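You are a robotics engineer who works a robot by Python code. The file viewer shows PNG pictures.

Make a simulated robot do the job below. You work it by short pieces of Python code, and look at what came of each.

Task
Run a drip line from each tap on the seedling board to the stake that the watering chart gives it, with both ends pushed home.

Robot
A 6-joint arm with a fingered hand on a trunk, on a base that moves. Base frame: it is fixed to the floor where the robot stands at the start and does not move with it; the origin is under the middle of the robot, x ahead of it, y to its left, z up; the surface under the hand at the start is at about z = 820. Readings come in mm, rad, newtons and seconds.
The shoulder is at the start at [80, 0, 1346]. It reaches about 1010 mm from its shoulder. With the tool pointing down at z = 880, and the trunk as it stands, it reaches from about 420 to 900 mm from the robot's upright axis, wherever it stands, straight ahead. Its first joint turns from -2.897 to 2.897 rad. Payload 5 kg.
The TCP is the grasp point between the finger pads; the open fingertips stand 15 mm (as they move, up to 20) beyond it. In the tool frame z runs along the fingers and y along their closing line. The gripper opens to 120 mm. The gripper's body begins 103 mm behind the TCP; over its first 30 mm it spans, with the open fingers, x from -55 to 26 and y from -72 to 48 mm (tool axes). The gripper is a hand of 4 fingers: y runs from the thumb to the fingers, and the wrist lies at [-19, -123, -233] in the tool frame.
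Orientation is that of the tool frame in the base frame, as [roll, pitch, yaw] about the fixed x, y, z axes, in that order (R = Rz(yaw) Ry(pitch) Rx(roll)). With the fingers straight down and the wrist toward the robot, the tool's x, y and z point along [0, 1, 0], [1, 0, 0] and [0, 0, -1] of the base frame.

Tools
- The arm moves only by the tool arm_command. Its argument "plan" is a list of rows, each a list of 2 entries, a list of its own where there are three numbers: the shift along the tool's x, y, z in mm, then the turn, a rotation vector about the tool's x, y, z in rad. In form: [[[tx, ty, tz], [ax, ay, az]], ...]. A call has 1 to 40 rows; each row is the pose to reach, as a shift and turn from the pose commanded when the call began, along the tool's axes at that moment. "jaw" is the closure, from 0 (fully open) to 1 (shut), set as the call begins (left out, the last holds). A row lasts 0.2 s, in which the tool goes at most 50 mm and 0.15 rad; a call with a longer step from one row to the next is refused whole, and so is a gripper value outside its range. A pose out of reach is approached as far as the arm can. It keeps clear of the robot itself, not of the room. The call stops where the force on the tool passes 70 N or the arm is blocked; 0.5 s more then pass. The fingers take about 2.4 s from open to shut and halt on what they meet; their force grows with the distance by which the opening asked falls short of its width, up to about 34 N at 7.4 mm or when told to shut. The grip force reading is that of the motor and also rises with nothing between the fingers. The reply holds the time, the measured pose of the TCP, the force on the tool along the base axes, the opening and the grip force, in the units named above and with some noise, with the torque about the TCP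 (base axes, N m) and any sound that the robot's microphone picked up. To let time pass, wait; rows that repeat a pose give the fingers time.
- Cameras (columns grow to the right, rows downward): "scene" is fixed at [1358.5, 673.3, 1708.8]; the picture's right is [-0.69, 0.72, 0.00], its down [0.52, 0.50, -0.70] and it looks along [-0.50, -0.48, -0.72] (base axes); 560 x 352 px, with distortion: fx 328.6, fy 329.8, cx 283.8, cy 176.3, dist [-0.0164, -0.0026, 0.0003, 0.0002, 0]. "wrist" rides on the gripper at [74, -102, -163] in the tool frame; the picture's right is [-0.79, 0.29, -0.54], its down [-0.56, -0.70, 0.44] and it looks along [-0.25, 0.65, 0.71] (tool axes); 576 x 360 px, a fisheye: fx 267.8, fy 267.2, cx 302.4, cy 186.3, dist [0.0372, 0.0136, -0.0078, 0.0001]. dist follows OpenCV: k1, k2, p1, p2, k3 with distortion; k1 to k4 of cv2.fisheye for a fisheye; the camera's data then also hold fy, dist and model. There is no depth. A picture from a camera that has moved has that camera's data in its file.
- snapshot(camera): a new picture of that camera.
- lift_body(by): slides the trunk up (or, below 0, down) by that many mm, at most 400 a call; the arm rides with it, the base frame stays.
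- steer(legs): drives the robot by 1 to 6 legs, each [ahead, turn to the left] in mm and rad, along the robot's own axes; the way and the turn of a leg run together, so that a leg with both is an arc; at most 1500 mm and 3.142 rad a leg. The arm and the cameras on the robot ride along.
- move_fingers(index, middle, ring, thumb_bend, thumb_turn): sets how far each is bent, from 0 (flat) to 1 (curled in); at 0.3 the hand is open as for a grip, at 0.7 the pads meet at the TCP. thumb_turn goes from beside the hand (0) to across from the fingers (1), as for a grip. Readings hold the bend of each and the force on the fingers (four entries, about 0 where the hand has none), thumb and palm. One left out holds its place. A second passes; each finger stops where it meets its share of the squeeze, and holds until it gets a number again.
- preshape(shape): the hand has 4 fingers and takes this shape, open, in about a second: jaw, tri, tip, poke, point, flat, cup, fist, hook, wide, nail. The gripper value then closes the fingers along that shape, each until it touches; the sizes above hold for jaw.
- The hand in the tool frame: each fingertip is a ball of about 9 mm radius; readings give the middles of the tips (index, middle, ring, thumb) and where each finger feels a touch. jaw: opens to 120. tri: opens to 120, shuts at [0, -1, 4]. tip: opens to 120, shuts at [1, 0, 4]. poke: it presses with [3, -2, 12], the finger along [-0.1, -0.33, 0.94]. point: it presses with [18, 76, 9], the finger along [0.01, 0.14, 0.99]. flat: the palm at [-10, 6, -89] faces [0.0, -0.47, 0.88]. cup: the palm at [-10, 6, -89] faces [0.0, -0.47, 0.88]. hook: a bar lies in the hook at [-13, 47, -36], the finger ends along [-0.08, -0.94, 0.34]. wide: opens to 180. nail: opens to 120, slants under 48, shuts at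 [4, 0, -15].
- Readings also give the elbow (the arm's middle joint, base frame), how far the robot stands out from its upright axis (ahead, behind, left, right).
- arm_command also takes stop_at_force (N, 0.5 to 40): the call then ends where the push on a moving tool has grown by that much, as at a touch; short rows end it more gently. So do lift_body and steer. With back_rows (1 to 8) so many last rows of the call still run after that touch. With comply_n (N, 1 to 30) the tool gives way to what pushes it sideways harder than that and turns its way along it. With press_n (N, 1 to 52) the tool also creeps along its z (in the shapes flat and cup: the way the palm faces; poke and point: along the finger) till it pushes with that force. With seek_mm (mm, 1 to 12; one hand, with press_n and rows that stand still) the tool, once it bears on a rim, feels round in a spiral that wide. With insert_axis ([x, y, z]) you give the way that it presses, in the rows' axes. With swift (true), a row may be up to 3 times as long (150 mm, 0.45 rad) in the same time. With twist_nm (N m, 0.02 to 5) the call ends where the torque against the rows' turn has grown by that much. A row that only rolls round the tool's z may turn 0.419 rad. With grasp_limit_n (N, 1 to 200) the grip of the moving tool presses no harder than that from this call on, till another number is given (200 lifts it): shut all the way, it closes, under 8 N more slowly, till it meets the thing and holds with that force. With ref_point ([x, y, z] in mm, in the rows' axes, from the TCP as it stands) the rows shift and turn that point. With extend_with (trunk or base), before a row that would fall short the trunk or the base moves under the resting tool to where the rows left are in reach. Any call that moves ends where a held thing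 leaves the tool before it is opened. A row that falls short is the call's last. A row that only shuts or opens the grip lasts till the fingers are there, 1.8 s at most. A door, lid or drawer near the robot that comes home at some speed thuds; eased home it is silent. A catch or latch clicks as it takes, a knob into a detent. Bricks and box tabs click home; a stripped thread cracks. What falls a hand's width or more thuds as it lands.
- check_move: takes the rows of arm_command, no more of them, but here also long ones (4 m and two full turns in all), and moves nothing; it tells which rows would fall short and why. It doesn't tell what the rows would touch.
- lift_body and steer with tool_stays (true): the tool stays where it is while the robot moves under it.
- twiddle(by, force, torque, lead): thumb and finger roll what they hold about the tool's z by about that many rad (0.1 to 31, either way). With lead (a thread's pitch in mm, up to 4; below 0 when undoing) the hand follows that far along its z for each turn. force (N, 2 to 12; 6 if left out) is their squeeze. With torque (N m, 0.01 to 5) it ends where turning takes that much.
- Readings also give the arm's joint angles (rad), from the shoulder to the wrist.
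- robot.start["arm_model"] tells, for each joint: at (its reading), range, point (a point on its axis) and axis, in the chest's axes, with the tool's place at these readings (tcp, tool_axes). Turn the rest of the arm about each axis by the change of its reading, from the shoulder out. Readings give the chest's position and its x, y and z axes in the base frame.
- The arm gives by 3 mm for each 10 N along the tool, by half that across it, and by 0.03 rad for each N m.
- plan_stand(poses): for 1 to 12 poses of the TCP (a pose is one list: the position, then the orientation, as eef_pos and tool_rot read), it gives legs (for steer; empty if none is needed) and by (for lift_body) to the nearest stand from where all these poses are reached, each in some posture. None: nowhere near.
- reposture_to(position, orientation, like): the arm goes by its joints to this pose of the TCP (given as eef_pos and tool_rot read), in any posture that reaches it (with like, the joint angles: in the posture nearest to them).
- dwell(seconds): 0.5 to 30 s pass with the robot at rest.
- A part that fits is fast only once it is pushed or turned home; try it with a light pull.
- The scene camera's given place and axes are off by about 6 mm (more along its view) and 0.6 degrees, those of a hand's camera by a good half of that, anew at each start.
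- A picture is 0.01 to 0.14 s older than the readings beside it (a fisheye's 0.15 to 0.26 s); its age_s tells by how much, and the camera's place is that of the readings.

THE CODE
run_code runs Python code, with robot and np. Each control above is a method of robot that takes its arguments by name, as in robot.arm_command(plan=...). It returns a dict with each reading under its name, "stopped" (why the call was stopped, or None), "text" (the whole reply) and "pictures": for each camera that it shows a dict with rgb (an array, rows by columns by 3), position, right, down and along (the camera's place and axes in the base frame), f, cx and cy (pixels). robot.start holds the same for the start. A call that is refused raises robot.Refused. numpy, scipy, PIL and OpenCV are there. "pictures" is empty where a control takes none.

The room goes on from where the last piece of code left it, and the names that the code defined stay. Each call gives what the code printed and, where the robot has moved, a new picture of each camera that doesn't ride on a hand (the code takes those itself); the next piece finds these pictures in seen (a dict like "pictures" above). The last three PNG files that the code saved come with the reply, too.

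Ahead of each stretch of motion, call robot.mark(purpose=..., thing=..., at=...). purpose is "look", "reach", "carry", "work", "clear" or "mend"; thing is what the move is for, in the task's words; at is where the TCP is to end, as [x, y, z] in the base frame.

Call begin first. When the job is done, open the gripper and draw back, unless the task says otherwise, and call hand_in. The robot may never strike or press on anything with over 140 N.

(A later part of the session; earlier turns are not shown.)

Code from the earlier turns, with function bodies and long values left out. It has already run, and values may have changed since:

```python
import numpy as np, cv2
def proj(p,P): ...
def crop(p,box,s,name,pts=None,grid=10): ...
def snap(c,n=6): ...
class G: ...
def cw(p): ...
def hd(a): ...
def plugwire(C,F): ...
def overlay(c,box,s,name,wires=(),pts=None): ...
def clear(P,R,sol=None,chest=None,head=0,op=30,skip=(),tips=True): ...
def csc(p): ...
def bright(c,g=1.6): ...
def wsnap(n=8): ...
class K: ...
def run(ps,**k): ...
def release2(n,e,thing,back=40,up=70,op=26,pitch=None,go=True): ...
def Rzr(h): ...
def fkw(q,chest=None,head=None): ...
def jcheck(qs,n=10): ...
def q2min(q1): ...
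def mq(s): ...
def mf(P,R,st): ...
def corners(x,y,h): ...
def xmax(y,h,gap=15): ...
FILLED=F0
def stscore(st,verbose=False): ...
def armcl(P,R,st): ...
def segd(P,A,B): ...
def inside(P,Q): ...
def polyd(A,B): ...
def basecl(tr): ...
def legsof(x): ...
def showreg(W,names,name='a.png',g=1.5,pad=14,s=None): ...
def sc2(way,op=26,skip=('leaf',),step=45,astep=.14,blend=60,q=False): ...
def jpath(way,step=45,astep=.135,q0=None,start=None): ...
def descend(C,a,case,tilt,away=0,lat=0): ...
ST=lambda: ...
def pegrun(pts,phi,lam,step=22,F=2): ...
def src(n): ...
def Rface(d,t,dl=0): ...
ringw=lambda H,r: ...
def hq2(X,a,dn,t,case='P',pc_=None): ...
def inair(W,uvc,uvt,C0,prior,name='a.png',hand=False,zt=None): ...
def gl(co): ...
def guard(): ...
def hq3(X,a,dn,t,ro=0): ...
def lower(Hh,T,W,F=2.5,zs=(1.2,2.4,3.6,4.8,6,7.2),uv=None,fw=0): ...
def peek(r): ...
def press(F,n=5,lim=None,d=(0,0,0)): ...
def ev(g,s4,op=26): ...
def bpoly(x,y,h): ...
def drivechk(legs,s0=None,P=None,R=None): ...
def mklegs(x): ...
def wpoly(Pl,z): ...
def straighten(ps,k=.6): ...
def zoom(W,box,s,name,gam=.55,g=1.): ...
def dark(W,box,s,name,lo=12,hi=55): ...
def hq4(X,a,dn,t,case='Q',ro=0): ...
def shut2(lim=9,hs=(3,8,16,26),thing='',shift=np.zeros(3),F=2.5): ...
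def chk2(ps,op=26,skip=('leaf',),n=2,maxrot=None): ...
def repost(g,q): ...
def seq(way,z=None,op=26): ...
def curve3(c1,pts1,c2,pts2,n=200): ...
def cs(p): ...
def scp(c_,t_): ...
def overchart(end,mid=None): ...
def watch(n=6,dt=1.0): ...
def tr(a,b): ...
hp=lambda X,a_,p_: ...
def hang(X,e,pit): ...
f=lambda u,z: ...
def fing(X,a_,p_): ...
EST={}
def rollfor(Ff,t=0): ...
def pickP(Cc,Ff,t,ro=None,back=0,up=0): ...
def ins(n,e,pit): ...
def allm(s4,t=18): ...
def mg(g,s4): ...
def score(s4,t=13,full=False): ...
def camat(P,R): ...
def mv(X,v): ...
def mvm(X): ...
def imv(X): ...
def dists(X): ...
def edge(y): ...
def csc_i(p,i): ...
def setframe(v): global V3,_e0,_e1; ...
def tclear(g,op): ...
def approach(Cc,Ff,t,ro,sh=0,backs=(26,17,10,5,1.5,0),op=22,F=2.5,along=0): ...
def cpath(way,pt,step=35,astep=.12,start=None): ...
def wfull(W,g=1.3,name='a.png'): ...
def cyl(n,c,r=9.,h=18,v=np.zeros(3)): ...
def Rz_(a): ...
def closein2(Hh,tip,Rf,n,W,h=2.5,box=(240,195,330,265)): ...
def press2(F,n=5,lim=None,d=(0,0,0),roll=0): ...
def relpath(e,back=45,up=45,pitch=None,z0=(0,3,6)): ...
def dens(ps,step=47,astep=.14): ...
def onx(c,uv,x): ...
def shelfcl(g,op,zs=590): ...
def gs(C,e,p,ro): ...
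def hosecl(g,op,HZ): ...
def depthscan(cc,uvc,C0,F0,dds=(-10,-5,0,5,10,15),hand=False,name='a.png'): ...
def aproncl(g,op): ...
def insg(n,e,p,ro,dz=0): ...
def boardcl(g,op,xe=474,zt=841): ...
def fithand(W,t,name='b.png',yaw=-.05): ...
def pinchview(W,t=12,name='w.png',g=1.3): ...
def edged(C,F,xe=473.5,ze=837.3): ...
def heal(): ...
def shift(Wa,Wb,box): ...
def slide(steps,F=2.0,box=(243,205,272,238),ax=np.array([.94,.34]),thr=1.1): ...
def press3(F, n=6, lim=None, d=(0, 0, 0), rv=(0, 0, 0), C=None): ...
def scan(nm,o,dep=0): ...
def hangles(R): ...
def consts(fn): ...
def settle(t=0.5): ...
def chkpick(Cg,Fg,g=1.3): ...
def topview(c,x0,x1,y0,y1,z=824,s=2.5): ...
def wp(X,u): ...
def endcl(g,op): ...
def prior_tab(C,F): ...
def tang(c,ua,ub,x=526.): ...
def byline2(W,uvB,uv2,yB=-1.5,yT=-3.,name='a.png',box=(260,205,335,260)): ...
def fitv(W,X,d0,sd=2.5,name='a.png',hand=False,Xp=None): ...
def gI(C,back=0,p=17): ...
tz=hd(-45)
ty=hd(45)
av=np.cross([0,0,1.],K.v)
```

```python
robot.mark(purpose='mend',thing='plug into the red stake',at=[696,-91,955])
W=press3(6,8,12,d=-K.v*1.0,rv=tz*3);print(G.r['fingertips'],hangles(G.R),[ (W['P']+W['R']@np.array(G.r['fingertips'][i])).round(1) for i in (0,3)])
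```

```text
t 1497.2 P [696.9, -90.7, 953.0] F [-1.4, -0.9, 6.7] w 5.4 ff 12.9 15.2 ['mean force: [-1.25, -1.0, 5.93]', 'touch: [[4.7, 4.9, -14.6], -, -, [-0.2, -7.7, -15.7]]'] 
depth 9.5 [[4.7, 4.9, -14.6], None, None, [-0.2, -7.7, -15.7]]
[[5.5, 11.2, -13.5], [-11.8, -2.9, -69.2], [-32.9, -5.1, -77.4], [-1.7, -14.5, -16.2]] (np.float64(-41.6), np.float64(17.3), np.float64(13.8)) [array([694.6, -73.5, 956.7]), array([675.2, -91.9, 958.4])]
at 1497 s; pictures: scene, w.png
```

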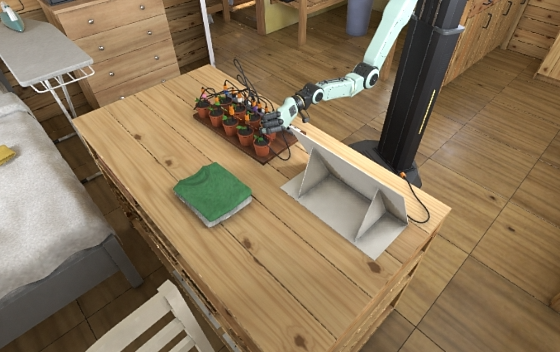

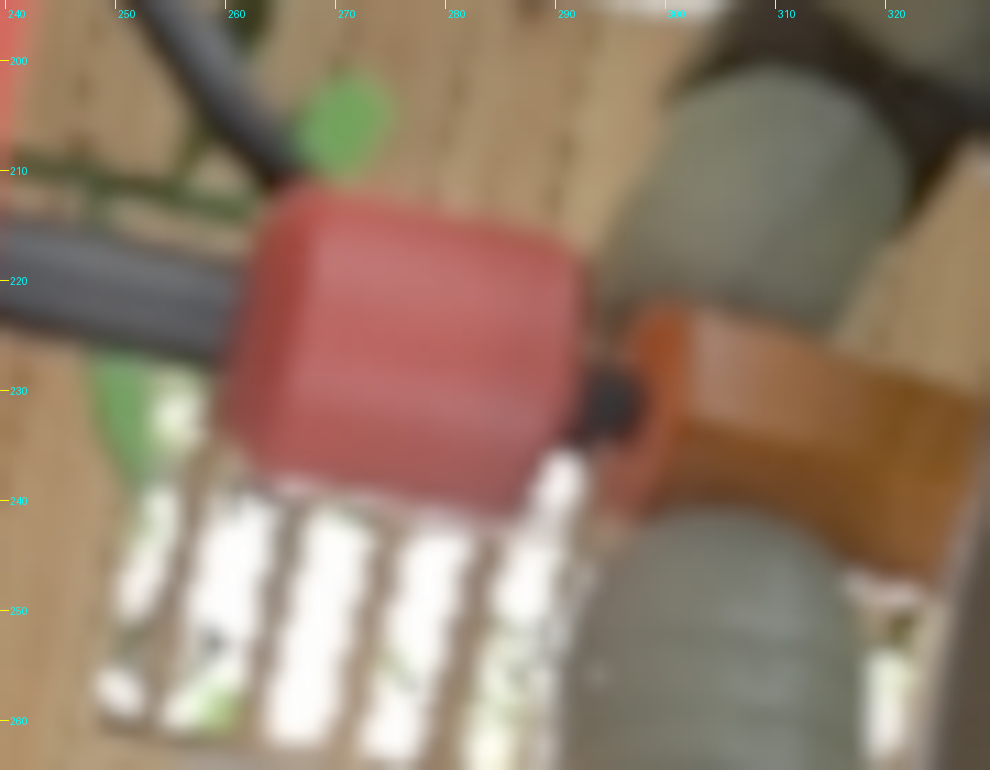

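```python
print(clear(G.P,G.R,None,None,0,10,('red','leaf'))[:3])
W=press3(6,8,10,d=-tz*3.8+ty*1.6,rv=-tz*2);print(G.r['fingertips'],hangles(G.R),[ (W['P']+W['R']@np.array(G.r['fingertips'][i])).round(1) for i in (0,3)],cw(W)['position'])
```

```text
[(20.2, 'yellow', 'hand'), (27.5, 'board', 'cam'), (34.1, 'labels', 'hand')]
t 1499.0 P [696.1, -88.5, 954.8] F [1.7, -4.1, 6.3] w 5.3 ff 10.2 11.7 ['mean force: [1.31, -3.87, 6.15]', 'touch: [[4.7, 5.0, -14.4], -, -, [1.4, -7.6, -15.2]]'] 
depth 7.9 [[4.7, 5.0, -14.4], None, None, [1.4, -7.6, -15.2]]
[[5.5, 11.4, -13.9], [-11.8, -2.9, -69.2], [-32.9, -5.1, -77.4], [-1.7, -14.6, -16.8]] (np.float64(-42.4), np.float64(17.2), np.float64(11.6)) [array([693.4, -71.2, 957.8]), array([673.6, -89.5, 960.4])] [506.04 -29.04 921.24]
at 1499 s; pictures: scene, w.png
```

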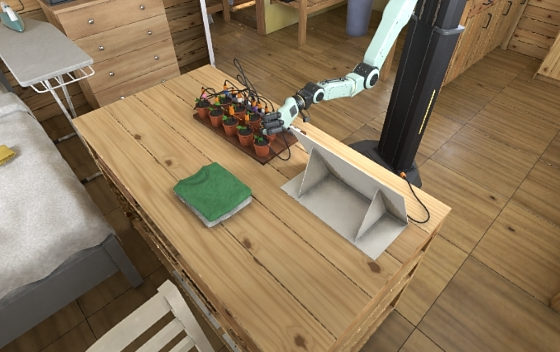

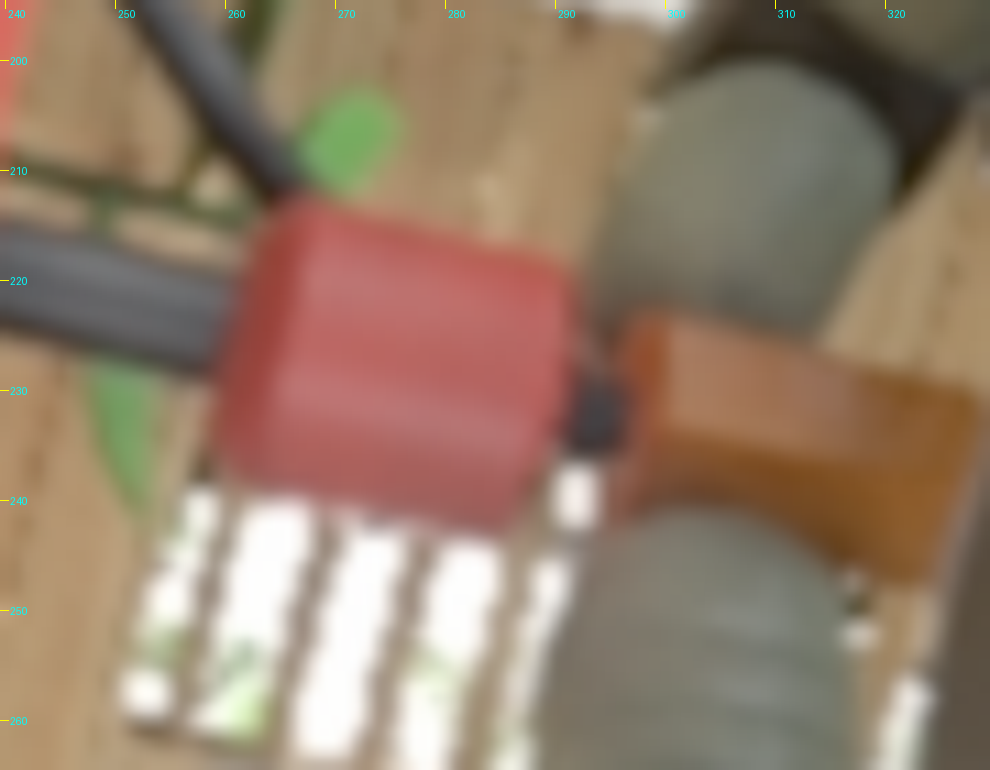

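```python
W=wsnap(10);K.W=W
crop(bright(W,1.6),(240,195,360,295),9,'w.png')
overlay(cw(bright(W,1.6)) if 0 else cw(bright(W,1.6)),(240,195,360,295),9,'a.png',[cyl('red',cw(W),v=np.array([1.1,-1.1,.8]))])
ax=np.cross([0,0,1.],tz);print(tz,ax,K.v,K.lat,K.Ch,G.P+G.R@K.Ch, W['P']+W['R']@K.Ch)
```

```text
[ 0.71 -0.71  0.  ] [ 0.71  0.71 -0.  ] [ 0.97 -0.25  0.  ] [ 0.25  0.97 -0.  ] [  6.12  -1.95 -18.35] [680.78 -77.18 956.  ] [680.78 -77.18 956.  ]
at 1499 s; pictures: w.png, a.png
```

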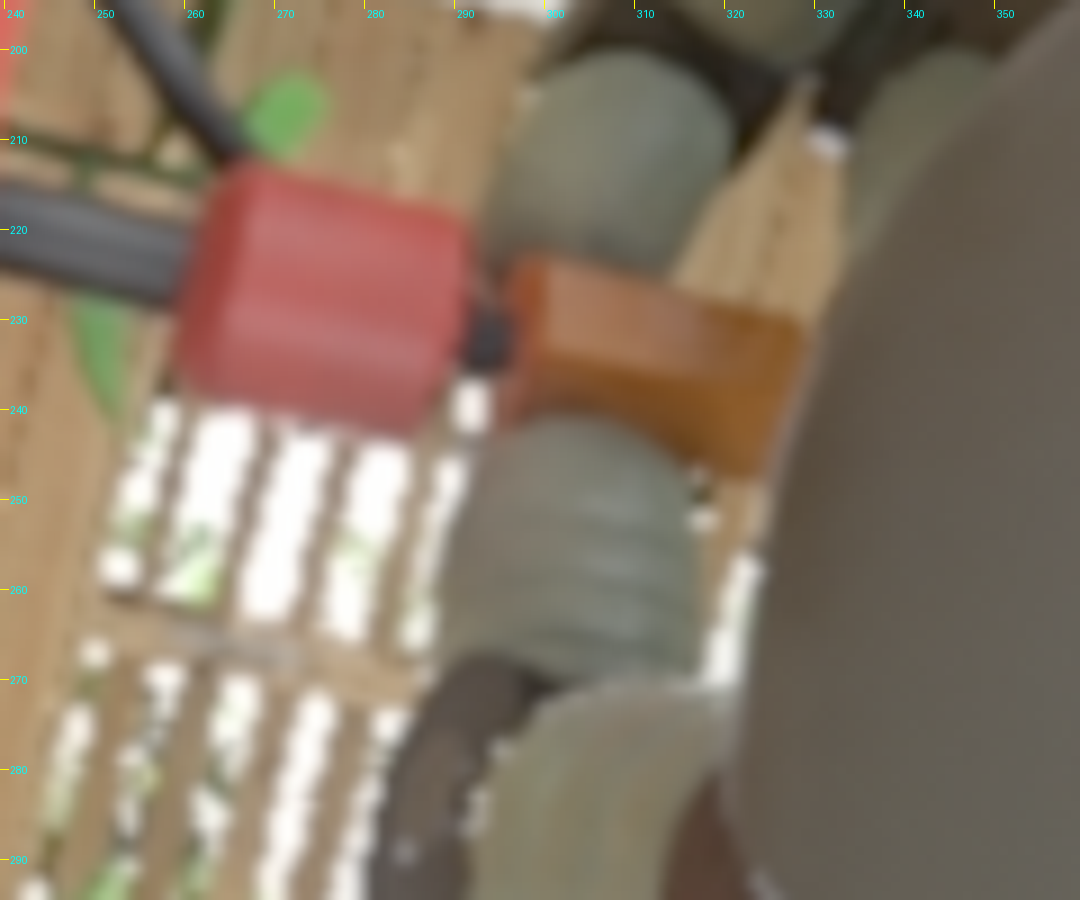

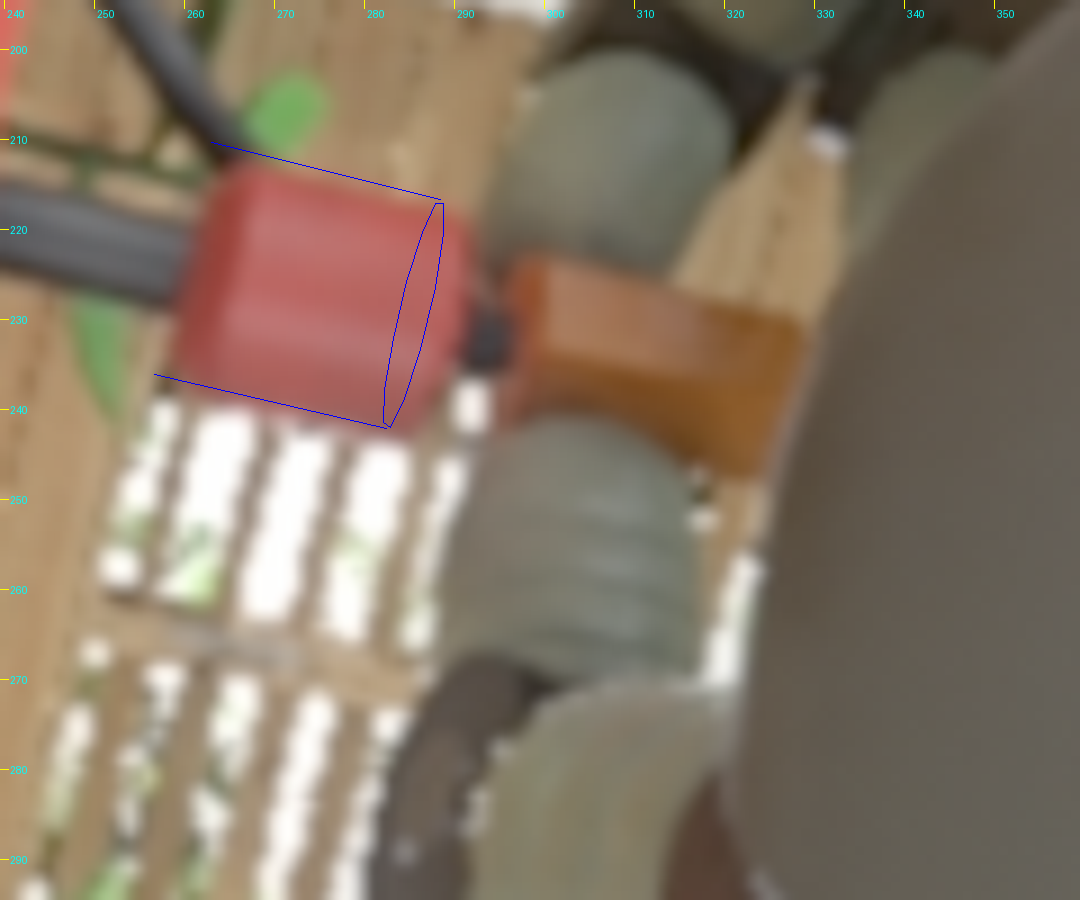

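```python
robot.mark(purpose='work',thing='drip line plug into the red stake',at=[696,-89,950])
W=press3(13,6,15,d=(0.3,-0.9,0))
print(G.r['text'][:700])
```

```text
t 1500.3 P [695.9, -89.2, 951.9] F [0.5, -3.1, 12.2] w 4.5 ff 13.2 15.6 ['mean force: [1.34, -2.85, 12.02]', 'touch: [[4.6, 5.1, -14.1], -, -, [-1.1, -7.9, -15.8]]'] 
depth 11.7 [[4.6, 5.1, -14.1], None, None, [-1.1, -7.9, -15.8]]
time_s: 1500.3
eef_pos: [695.9, -89.2, 951.9]
tool_rot: [2.547, 1.207, 1.779]
ft_force: [0.5, -3.1, 12.2]
mean force: [1.34, -2.85, 12.02]
torque: [0.14, 0.18, 0.03]
grip_width: 4.5
gripper_force: 14.4
shape: nail
bend: [0.74, 1.0, 1.0, 0.48, 1.0]
finger forces: [13.2, 0.0, 0.1, 0.0, 15.6, 0.0]
fingertips: [[5.3, 11.2, -14.1], [-11.8, -2.9, -69.2], [-32.9, -5.1, -77.4], [-2.6, -15.0, -16.8]]
touch: [[4.6, 5.1, -14.1], -, -, [-1.1, -7.9, -15.8]]
joint angles: [-0.321, 0.447, 0.0, 1.367, -0.017, -0.36, -1.211]
elbow: [112.1, 3.9, 968.1]
joints allow a turn about the tool's z of: [0.175, -2.443]
trunk travel left (down, up): [-599.0, 241.0]
robot x, y, heading: [-173.8, 57.1, -0.416]
stands out
at 1500 s; pictures: scene, w.png
```

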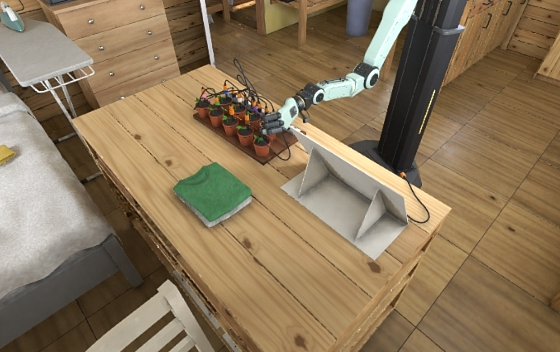

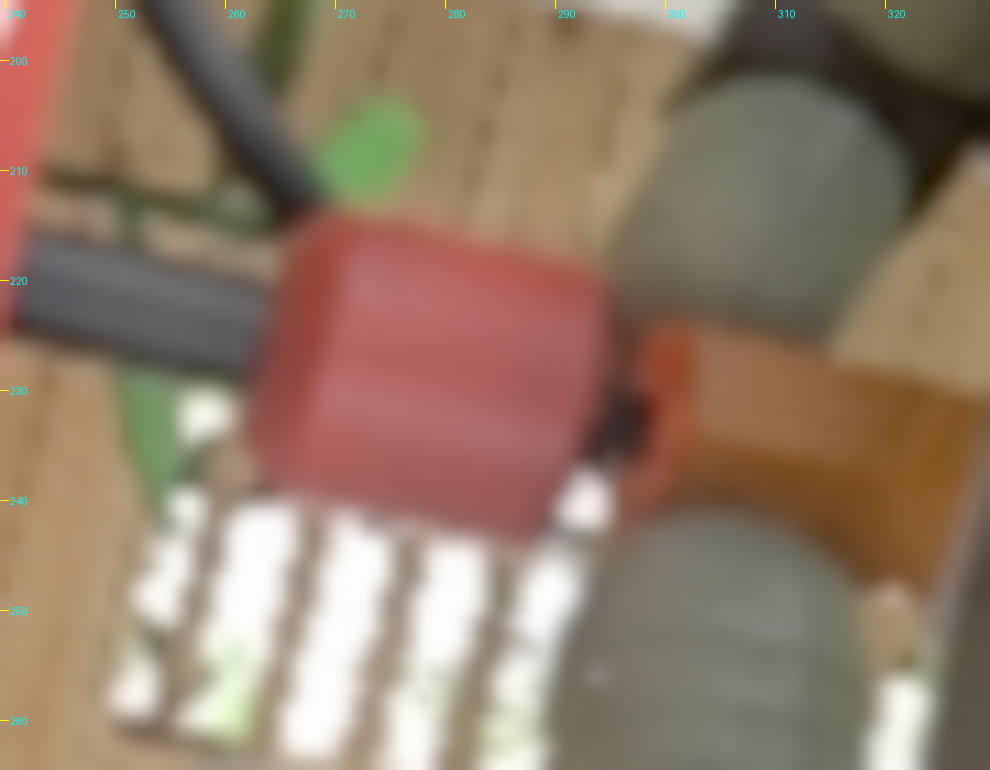

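```python
robot.mark(purpose='work',thing='drip line plug in the red stake: take a higher grip',at=[696,-90,961])
W=press3(1.5,4,None,d=(0.3,-0.8,0))
r=run([(G.cP.copy(),G.cR.copy())]*3,jaw=1-13/120)
W=peek(r);print(r['text'][:600])
crop(bright(W,1.6),(240,195,360,295),9,'a.png')
```

```text
t 1501.3 P [695.7, -90.0, 953.7] F [0.7, -1.2, 3.0] w 4.5 ff 14.9 16.2 ['mean force: [0.29, -1.48, 3.86]', 'touch: [[3.3, 5.3, -13.5], -, -, [0.0, -7.3, -15.7]]'] 
depth 9.6 [[3.3, 5.3, -13.5], None, None, [0.0, -7.3, -15.7]]
t 1502.8 P [694.2, -87.6, 952.6] F [-4.7, -1.2, 1.9] w 14.2 ff 0.0 2.5 ['mean force: [-1.8, -1.47, 1.95]', 'touch: [-, [-12.8, 4.7, -26.8], -, [5.6, -10.0, -15.3]]'] 
depth 11.2 [None, [-12.8, 4.7, -26.8], None, [5.6, -10.0, -15.3]]
time_s: 1502.8
eef_pos: [694.2, -87.6, 952.6]
tool_rot: [2.561, 1.209, 1.793]
ft_force: [-4.7, -1.2, 1.9]
mean force: [-1.8, -1.47, 1.95]
torque: [-0.01, -0.01, 0.06]
grip_width: 14.2
gripper_force: 0.0
shape: nail
bend: [0.73, 0.93, 0.95, 0.48, 1.0]
finger forces: [0.0, 3.1, 0.0, 0.1, 2.5, 0.0]
fingertips: [[4.0, 15.8, -15.6], [-10.5, -4.3, -54.1], [-33.1, -8.0, -65.4], [3.6, -18.5, -16.0]]
touch: [-, [-12.8, 4.7, -26.8], -, [5.6, -10.0, -15.3]]
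joint angles: [-0.323, 0.442, 0.0, 1.382, -0.017, -0.375, -1.213]
elbow: [108.4, 3.5, 970.1]
joints allow a turn about the tool's z of: [0.175, -2.44
at 1503 s; pictures: scene, w.png, a.png
```

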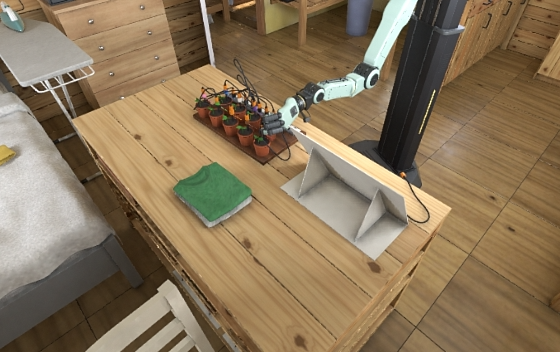

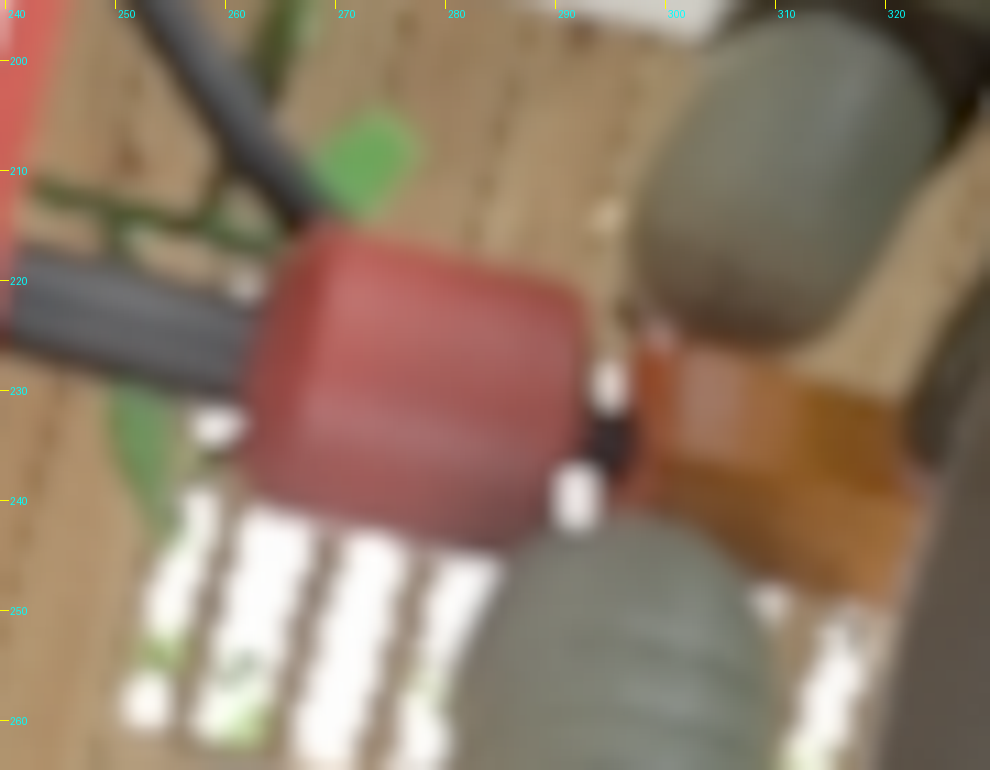

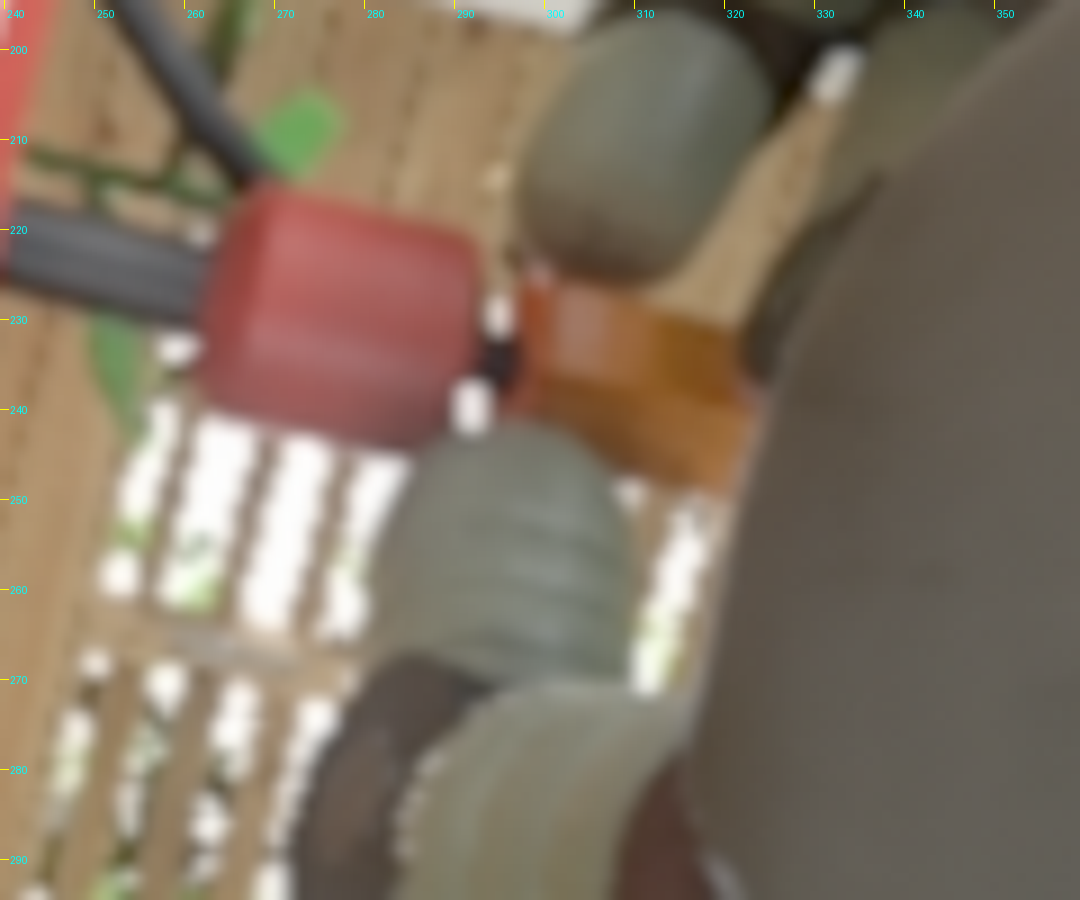

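```python
R=G.cR.copy();y=R[:,1].copy();y[2]=0;y/=np.linalg.norm(y)
P=G.cP-y*1.5-tz*1.0
print(G.P,G.cP,G.P+G.R@np.array([3.8,-1.35,-15.8]))
r=run([(P+[0,0,3],R),(P+[0,0,7],R),(P+[0,0,7],R)],stop_at_force=6)
W=peek(r);print(r['text'][:600]);pinchview(W,17,'a.png')
```

```text
[694.36 -88.81 952.14] [695.45 -89.57 952.62] [681.95 -78.27 952.99]
t 1504.0 P [694.6, -89.2, 959.0] F [-1.0, -0.3, -0.3] w 13.1 ff 0.5 1.8 ['touch: [[3.7, 7.7, -16.0], -, -, [5.4, -6.8, -16.0]]'] 
depth 4.6 [[3.7, 7.7, -16.0], None, None, [5.4, -6.8, -16.0]]
time_s: 1504.0
eef_pos: [694.6, -89.2, 959.0]
tool_rot: [2.561, 1.209, 1.793]
ft_force: [-1.0, -0.3, -0.3]
torque: [-0.02, 0.02, 0.01]
grip_width: 13.1
gripper_force: 0.0
shape: nail
bend: [0.73, 0.93, 0.95, 0.48, 1.0]
finger forces: [0.5, 0.0, 0.1, 0.0, 1.8, 0.1]
fingertips: [[4.0, 15.8, -15.6], [-12.4, -4.5, -54.7], [-33.1, -8.0, -65.4], [3.1, -15.9, -16.7]]
touch: [[3.7, 7.7, -16.0], -, -, [5.4, -6.8, -16.0]]
joint angles: [-0.319, 0.442, 0.0, 1.403, -0.01, -0.396, -1.22]
elbow: [107.6, 1.4, 967.2]
joints allow a turn about the tool's z of: [0.175, -2.443]
trunk travel left (down, up): [-59
at 1504 s; pictures: scene, w.png, a.png
```

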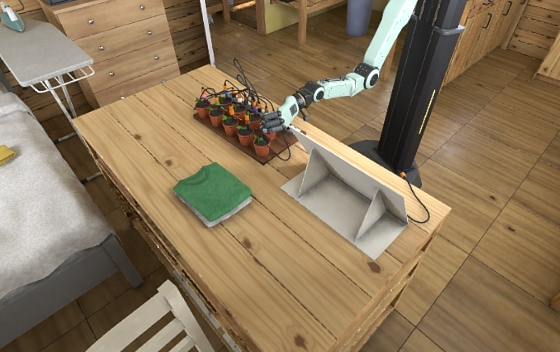

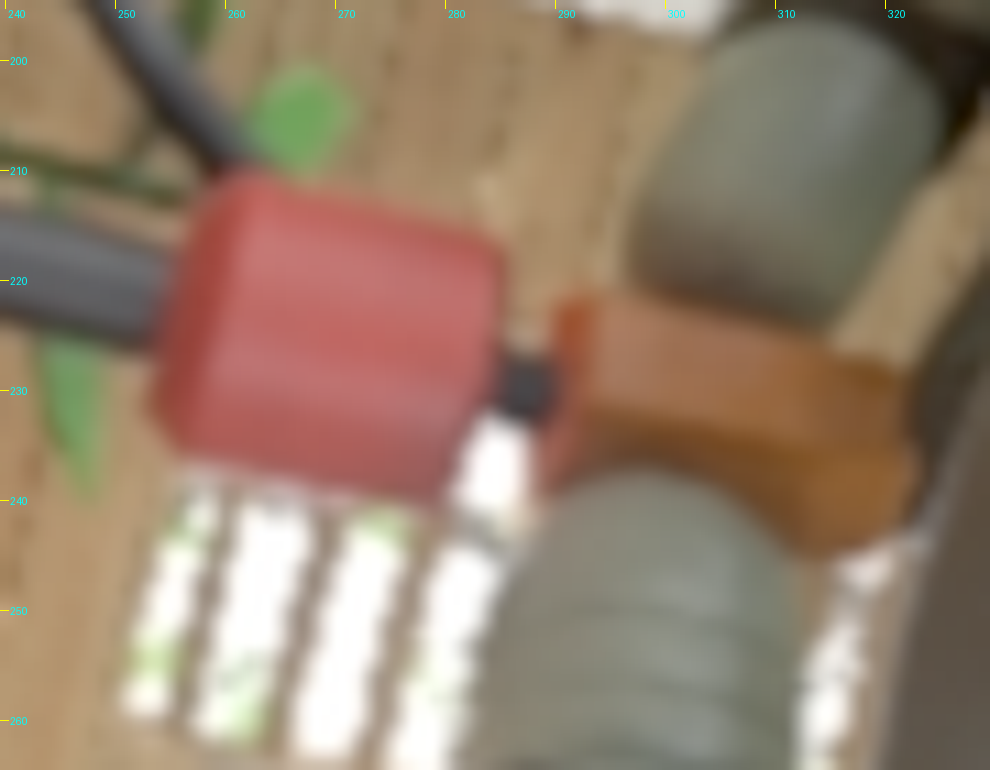

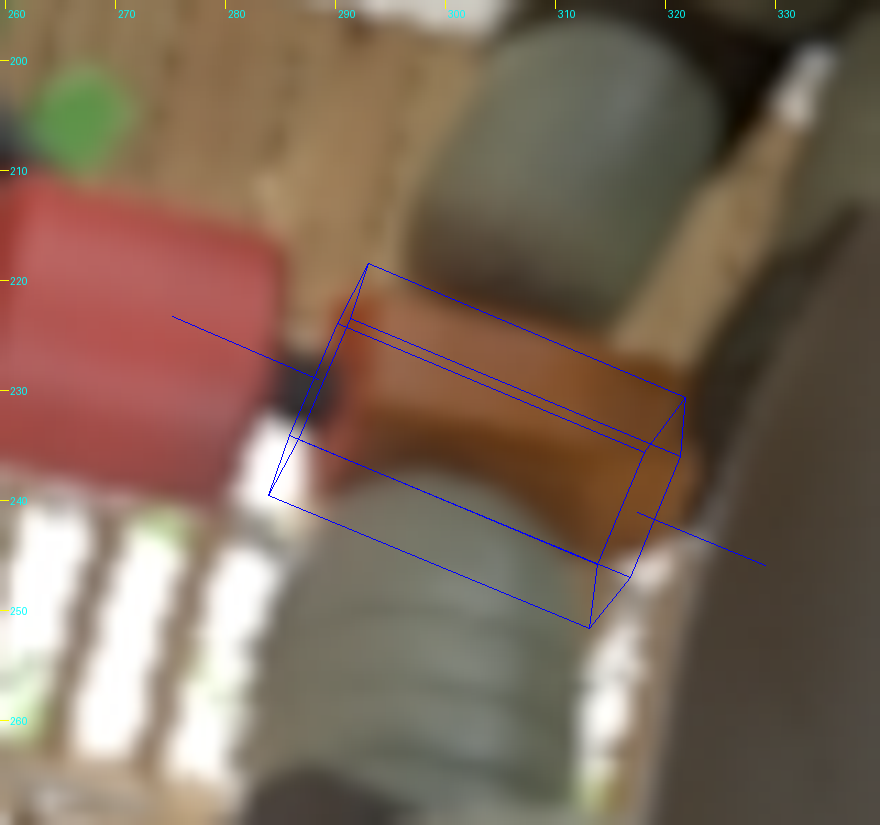

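```python
robot.mark(purpose='work',thing='drip line plug into the red stake',at=[695,-89,953])
R=G.cR.copy();P=G.cP+[0,0,1.5]
r=run([(P,R)]*4,jaw=1.0,grasp_limit_n=17)
K.Ch=np.array([3.8,0.,-16.])
W=press3(15,6,18)
print(G.r['text'][:700])
```

```text
t 1505.2 P [693.6, -87.6, 958.6] F [-1.5, -1.5, -1.8] w 10.1 ff 9.9 12.0 ['mean force: [-1.32, -1.1, -0.12]', 'touch: [[2.8, 6.7, -16.4], -, -, [4.1, -7.3, -16.6]]'] 
t 1506.8 P [693.3, -88.7, 955.1] F [-1.4, -3.0, 12.4] w 8.9 ff 13.5 17.2 ['mean force: [-0.92, -1.41, 9.22]', 'touch: [[3.1, 7.0, -16.2], -, -, [0.5, -6.7, -16.7]]'] 
depth 8.2 [[3.1, 7.0, -16.2], None, None, [0.5, -6.7, -16.7]]
time_s: 1506.8
eef_pos: [693.3, -88.7, 955.1]
tool_rot: [2.543, 1.21, 1.774]
ft_force: [-1.4, -3.0, 12.4]
mean force: [-0.92, -1.41, 9.22]
torque: [0.14, 0.19, 0.06]
grip_width: 8.9
gripper_force: 18.1
shape: nail
bend: [0.74, 1.0, 1.0, 0.48, 1.0]
finger forces: [13.5, 0.1, 0.0, 0.0, 17.2, 0.0]
fingertips: [[5.0, 12.7, -15.6], [-12.5, -2.9, -69.7], [-32.2, -4.4, -77.2], [-0.7, -13.2, -18.5]]
touch: [[3.1, 7.0, -16.2], -, -, [0.5, -6.7, -16.7]]
joint angles: [-0.321, 0.442, 0.0, 1.379, -0.014, -0.367, -1.213]
elbow: [109.8, 2.5, 970.8]
joints allow a turn about the tool's z of: [0.175, -2.443]
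trunk travel left (down, up): [-599.0, 241.0]
robot x, y, heading: [-173.8, 57.1, -0.418]
stands out
at 1507 s; pictures: scene, w.png
```

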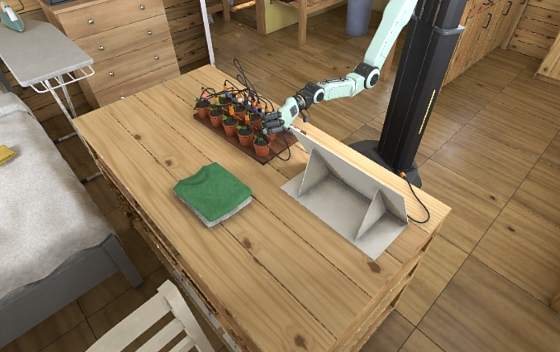

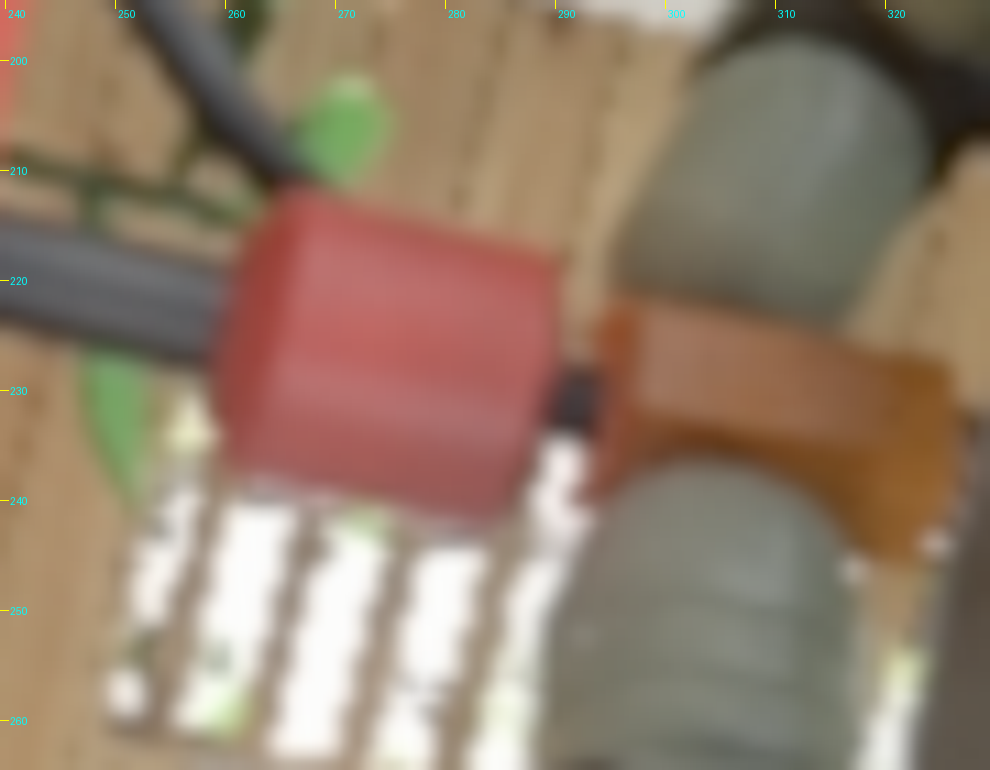

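```python
W=press3(19,7,None,d=-K.v*0.5+np.array([0,-.5,0]),rv=-np.cross([0,0,1.],K.v)*3)
print(G.r['text'][:700])
```

```text
t 1508.3 P [694.9, -89.3, 947.9] F [-4.7, -1.0, 15.2] w 9.5 ff 13.2 18.2 ['mean force: [-3.35, -2.24, 15.41]', 'touch: [[4.6, 6.9, -16.1], -, -, [-0.2, -6.0, -18.2]]', 'heard: snap'] 
depth 15.6 [[4.6, 6.9, -16.1], None, None, [-0.2, -6.0, -18.2]]
time_s: 1508.3
eef_pos: [694.9, -89.3, 947.9]
tool_rot: [2.422, 1.231, 1.663]
ft_force: [-4.7, -1.0, 15.2]
mean force: [-3.35, -2.24, 15.41]
torque: [0.21, 0.18, 0.09]
grip_width: 9.5
gripper_force: 18.2
shape: nail
bend: [0.74, 1.0, 1.0, 0.48, 1.0]
finger forces: [13.2, 0.0, 0.0, 0.1, 18.2, 0.0]
fingertips: [[5.0, 12.7, -15.6], [-12.5, -2.9, -69.7], [-32.2, -4.4, -77.2], [-0.7, -13.2, -18.5]]
touch: [[4.6, 6.9, -16.1], -, -, [-0.2, -6.0, -18.2]]
joint angles: [-0.318, 0.429, 0.0, 1.344, 0.0, -0.272, -1.236]
elbow: [105.9, 5.3, 965.6]
joints allow a turn about the tool's z of: [0.0, -2.443]
trunk travel left (down, up): [-599.0, 241.0]
robot x, y, heading: [-173.9, 57.1, -0.418]
stands out:
at 1508 s; pictures: scene, w.png
```

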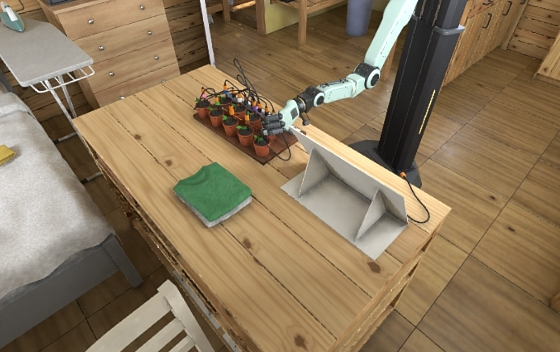

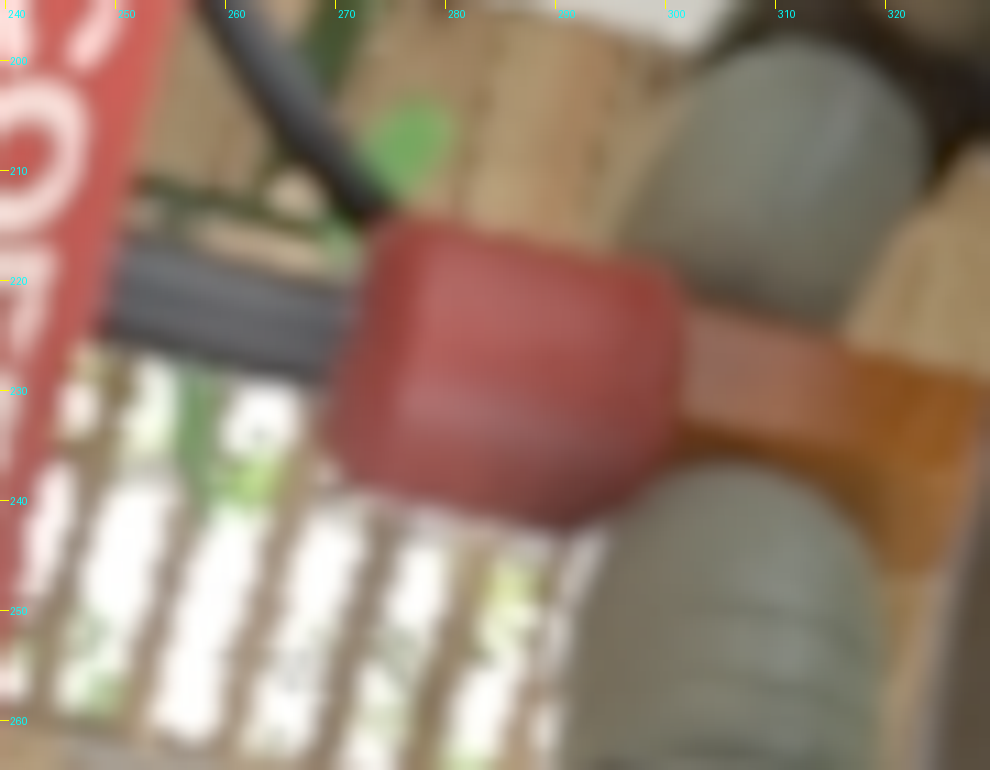

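```python
FILLED.add('red');print(FILLED)
S=snap('scene') if 'snap' in globals() else None
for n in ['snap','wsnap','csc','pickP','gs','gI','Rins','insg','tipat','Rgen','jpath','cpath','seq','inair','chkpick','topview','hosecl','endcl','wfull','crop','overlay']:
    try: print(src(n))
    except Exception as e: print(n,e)
print(EST)
```

```text
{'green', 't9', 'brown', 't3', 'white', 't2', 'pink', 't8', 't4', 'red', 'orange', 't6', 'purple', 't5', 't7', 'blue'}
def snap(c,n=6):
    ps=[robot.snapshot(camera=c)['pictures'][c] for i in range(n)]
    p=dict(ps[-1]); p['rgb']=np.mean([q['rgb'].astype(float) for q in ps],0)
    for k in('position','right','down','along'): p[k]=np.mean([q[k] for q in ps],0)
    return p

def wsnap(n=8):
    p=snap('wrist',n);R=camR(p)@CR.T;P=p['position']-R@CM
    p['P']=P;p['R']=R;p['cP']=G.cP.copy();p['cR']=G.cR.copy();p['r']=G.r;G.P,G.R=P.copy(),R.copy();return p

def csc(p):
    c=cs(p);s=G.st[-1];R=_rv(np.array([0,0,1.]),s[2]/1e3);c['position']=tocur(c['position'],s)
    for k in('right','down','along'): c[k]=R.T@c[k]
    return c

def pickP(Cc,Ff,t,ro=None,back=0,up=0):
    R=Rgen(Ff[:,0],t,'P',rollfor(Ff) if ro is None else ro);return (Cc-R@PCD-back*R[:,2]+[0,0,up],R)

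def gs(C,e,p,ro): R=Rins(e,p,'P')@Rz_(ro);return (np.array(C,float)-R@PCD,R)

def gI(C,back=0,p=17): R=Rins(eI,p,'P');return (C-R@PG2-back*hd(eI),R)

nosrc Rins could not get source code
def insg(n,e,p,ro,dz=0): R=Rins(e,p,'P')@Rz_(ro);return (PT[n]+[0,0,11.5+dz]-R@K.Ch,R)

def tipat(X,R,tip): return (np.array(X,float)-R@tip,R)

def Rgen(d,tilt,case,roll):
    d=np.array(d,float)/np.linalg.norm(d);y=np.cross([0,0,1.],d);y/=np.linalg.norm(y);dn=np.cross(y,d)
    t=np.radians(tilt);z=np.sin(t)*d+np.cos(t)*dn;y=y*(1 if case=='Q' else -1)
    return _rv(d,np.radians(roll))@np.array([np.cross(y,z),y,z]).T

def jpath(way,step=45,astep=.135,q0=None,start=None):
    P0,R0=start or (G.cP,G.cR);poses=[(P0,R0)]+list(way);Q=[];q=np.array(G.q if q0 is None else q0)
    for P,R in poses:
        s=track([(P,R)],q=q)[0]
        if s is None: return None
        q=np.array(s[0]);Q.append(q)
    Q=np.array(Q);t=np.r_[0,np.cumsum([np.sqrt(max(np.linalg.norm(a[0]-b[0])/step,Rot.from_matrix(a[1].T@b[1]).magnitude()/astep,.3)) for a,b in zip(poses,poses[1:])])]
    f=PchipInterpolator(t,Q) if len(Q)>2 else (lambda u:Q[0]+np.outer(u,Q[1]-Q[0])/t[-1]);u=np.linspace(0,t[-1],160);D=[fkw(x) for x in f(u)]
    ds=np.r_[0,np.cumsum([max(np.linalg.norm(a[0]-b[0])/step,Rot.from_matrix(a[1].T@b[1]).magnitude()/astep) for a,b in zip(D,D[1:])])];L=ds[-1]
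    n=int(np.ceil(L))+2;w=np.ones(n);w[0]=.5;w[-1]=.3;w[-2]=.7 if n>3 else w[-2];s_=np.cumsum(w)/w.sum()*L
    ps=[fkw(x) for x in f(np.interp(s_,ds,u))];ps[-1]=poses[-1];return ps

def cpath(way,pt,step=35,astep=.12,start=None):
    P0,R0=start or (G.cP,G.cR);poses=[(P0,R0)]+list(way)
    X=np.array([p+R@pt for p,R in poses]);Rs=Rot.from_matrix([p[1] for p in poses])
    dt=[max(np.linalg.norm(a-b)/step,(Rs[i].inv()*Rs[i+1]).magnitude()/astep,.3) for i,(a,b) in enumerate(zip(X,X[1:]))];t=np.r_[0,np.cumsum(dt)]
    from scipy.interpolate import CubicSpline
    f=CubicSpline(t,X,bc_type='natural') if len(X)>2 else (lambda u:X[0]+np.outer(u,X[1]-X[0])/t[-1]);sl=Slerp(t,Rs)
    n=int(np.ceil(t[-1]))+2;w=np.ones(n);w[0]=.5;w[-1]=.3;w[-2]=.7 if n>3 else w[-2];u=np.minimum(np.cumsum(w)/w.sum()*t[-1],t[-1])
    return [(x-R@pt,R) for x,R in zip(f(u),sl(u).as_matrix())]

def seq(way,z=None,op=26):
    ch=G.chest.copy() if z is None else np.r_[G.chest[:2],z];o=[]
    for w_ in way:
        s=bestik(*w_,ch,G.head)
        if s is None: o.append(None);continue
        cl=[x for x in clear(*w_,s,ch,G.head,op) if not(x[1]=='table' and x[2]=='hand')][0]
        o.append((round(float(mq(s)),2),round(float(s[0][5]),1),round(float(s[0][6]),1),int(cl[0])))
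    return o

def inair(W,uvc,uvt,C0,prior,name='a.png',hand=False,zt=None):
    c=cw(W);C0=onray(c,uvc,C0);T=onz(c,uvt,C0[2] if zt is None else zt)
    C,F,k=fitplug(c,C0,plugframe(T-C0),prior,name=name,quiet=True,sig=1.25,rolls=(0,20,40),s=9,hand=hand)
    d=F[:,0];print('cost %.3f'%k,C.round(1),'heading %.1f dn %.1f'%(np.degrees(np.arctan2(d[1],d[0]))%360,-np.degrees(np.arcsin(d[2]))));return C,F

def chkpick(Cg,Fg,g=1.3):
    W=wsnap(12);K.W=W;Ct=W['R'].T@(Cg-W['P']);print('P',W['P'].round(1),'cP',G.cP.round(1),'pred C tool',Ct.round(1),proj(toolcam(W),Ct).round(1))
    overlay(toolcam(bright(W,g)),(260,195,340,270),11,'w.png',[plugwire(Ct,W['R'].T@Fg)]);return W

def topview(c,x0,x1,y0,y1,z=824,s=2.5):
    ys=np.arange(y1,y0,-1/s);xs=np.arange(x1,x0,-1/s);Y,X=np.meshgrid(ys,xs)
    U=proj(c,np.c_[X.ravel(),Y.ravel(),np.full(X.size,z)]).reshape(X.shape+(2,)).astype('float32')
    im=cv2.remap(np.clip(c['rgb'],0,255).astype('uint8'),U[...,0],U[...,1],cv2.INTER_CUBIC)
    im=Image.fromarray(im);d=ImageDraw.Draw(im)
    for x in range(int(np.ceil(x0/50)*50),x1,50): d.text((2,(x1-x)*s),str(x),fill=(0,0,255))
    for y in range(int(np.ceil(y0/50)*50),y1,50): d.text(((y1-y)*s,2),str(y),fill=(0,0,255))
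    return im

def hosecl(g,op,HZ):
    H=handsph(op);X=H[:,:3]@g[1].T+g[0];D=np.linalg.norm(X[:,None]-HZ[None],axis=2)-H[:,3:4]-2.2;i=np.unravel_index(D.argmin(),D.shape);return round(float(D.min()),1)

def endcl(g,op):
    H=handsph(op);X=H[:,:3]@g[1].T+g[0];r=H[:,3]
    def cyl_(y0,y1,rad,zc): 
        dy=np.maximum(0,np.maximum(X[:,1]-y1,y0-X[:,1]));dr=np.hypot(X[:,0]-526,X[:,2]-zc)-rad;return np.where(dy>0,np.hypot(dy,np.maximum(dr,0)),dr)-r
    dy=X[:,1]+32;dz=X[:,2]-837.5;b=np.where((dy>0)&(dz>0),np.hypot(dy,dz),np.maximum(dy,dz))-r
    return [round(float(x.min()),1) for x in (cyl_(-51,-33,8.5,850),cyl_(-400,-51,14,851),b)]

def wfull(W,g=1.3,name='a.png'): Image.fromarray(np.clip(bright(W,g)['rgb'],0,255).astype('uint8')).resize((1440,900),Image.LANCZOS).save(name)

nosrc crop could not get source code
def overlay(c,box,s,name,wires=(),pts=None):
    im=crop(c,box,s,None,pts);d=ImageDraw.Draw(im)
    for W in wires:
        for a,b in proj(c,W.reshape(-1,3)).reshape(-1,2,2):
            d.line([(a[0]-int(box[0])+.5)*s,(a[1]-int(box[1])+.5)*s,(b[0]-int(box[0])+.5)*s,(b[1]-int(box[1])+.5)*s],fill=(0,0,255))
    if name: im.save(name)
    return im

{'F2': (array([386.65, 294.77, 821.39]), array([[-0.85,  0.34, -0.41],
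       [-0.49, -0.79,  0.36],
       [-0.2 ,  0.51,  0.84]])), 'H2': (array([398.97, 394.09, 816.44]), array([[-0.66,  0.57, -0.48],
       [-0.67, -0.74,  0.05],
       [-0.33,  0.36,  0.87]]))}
at 1508 s; pictures: none, as the robot has not moved
```

```python
S=snap('scene',16);cS=csc(S)
C2,F2_=EST['H2']
print(proj(cS,C2),proj(cS,np.array([545,380,826.])))
overlay(cS,(370,150,450,240),11,'a.png',[plugwire(C2,F2_)])
crop(cS,(230,90,330,180),10,'b.png')
topview(cS,330,750,-150,600,s=1.6).save('c.png')
```

```text
[402.25 173.36] [379.64 190.55]
at 1508 s; pictures: a.png, b.png, c.png
```

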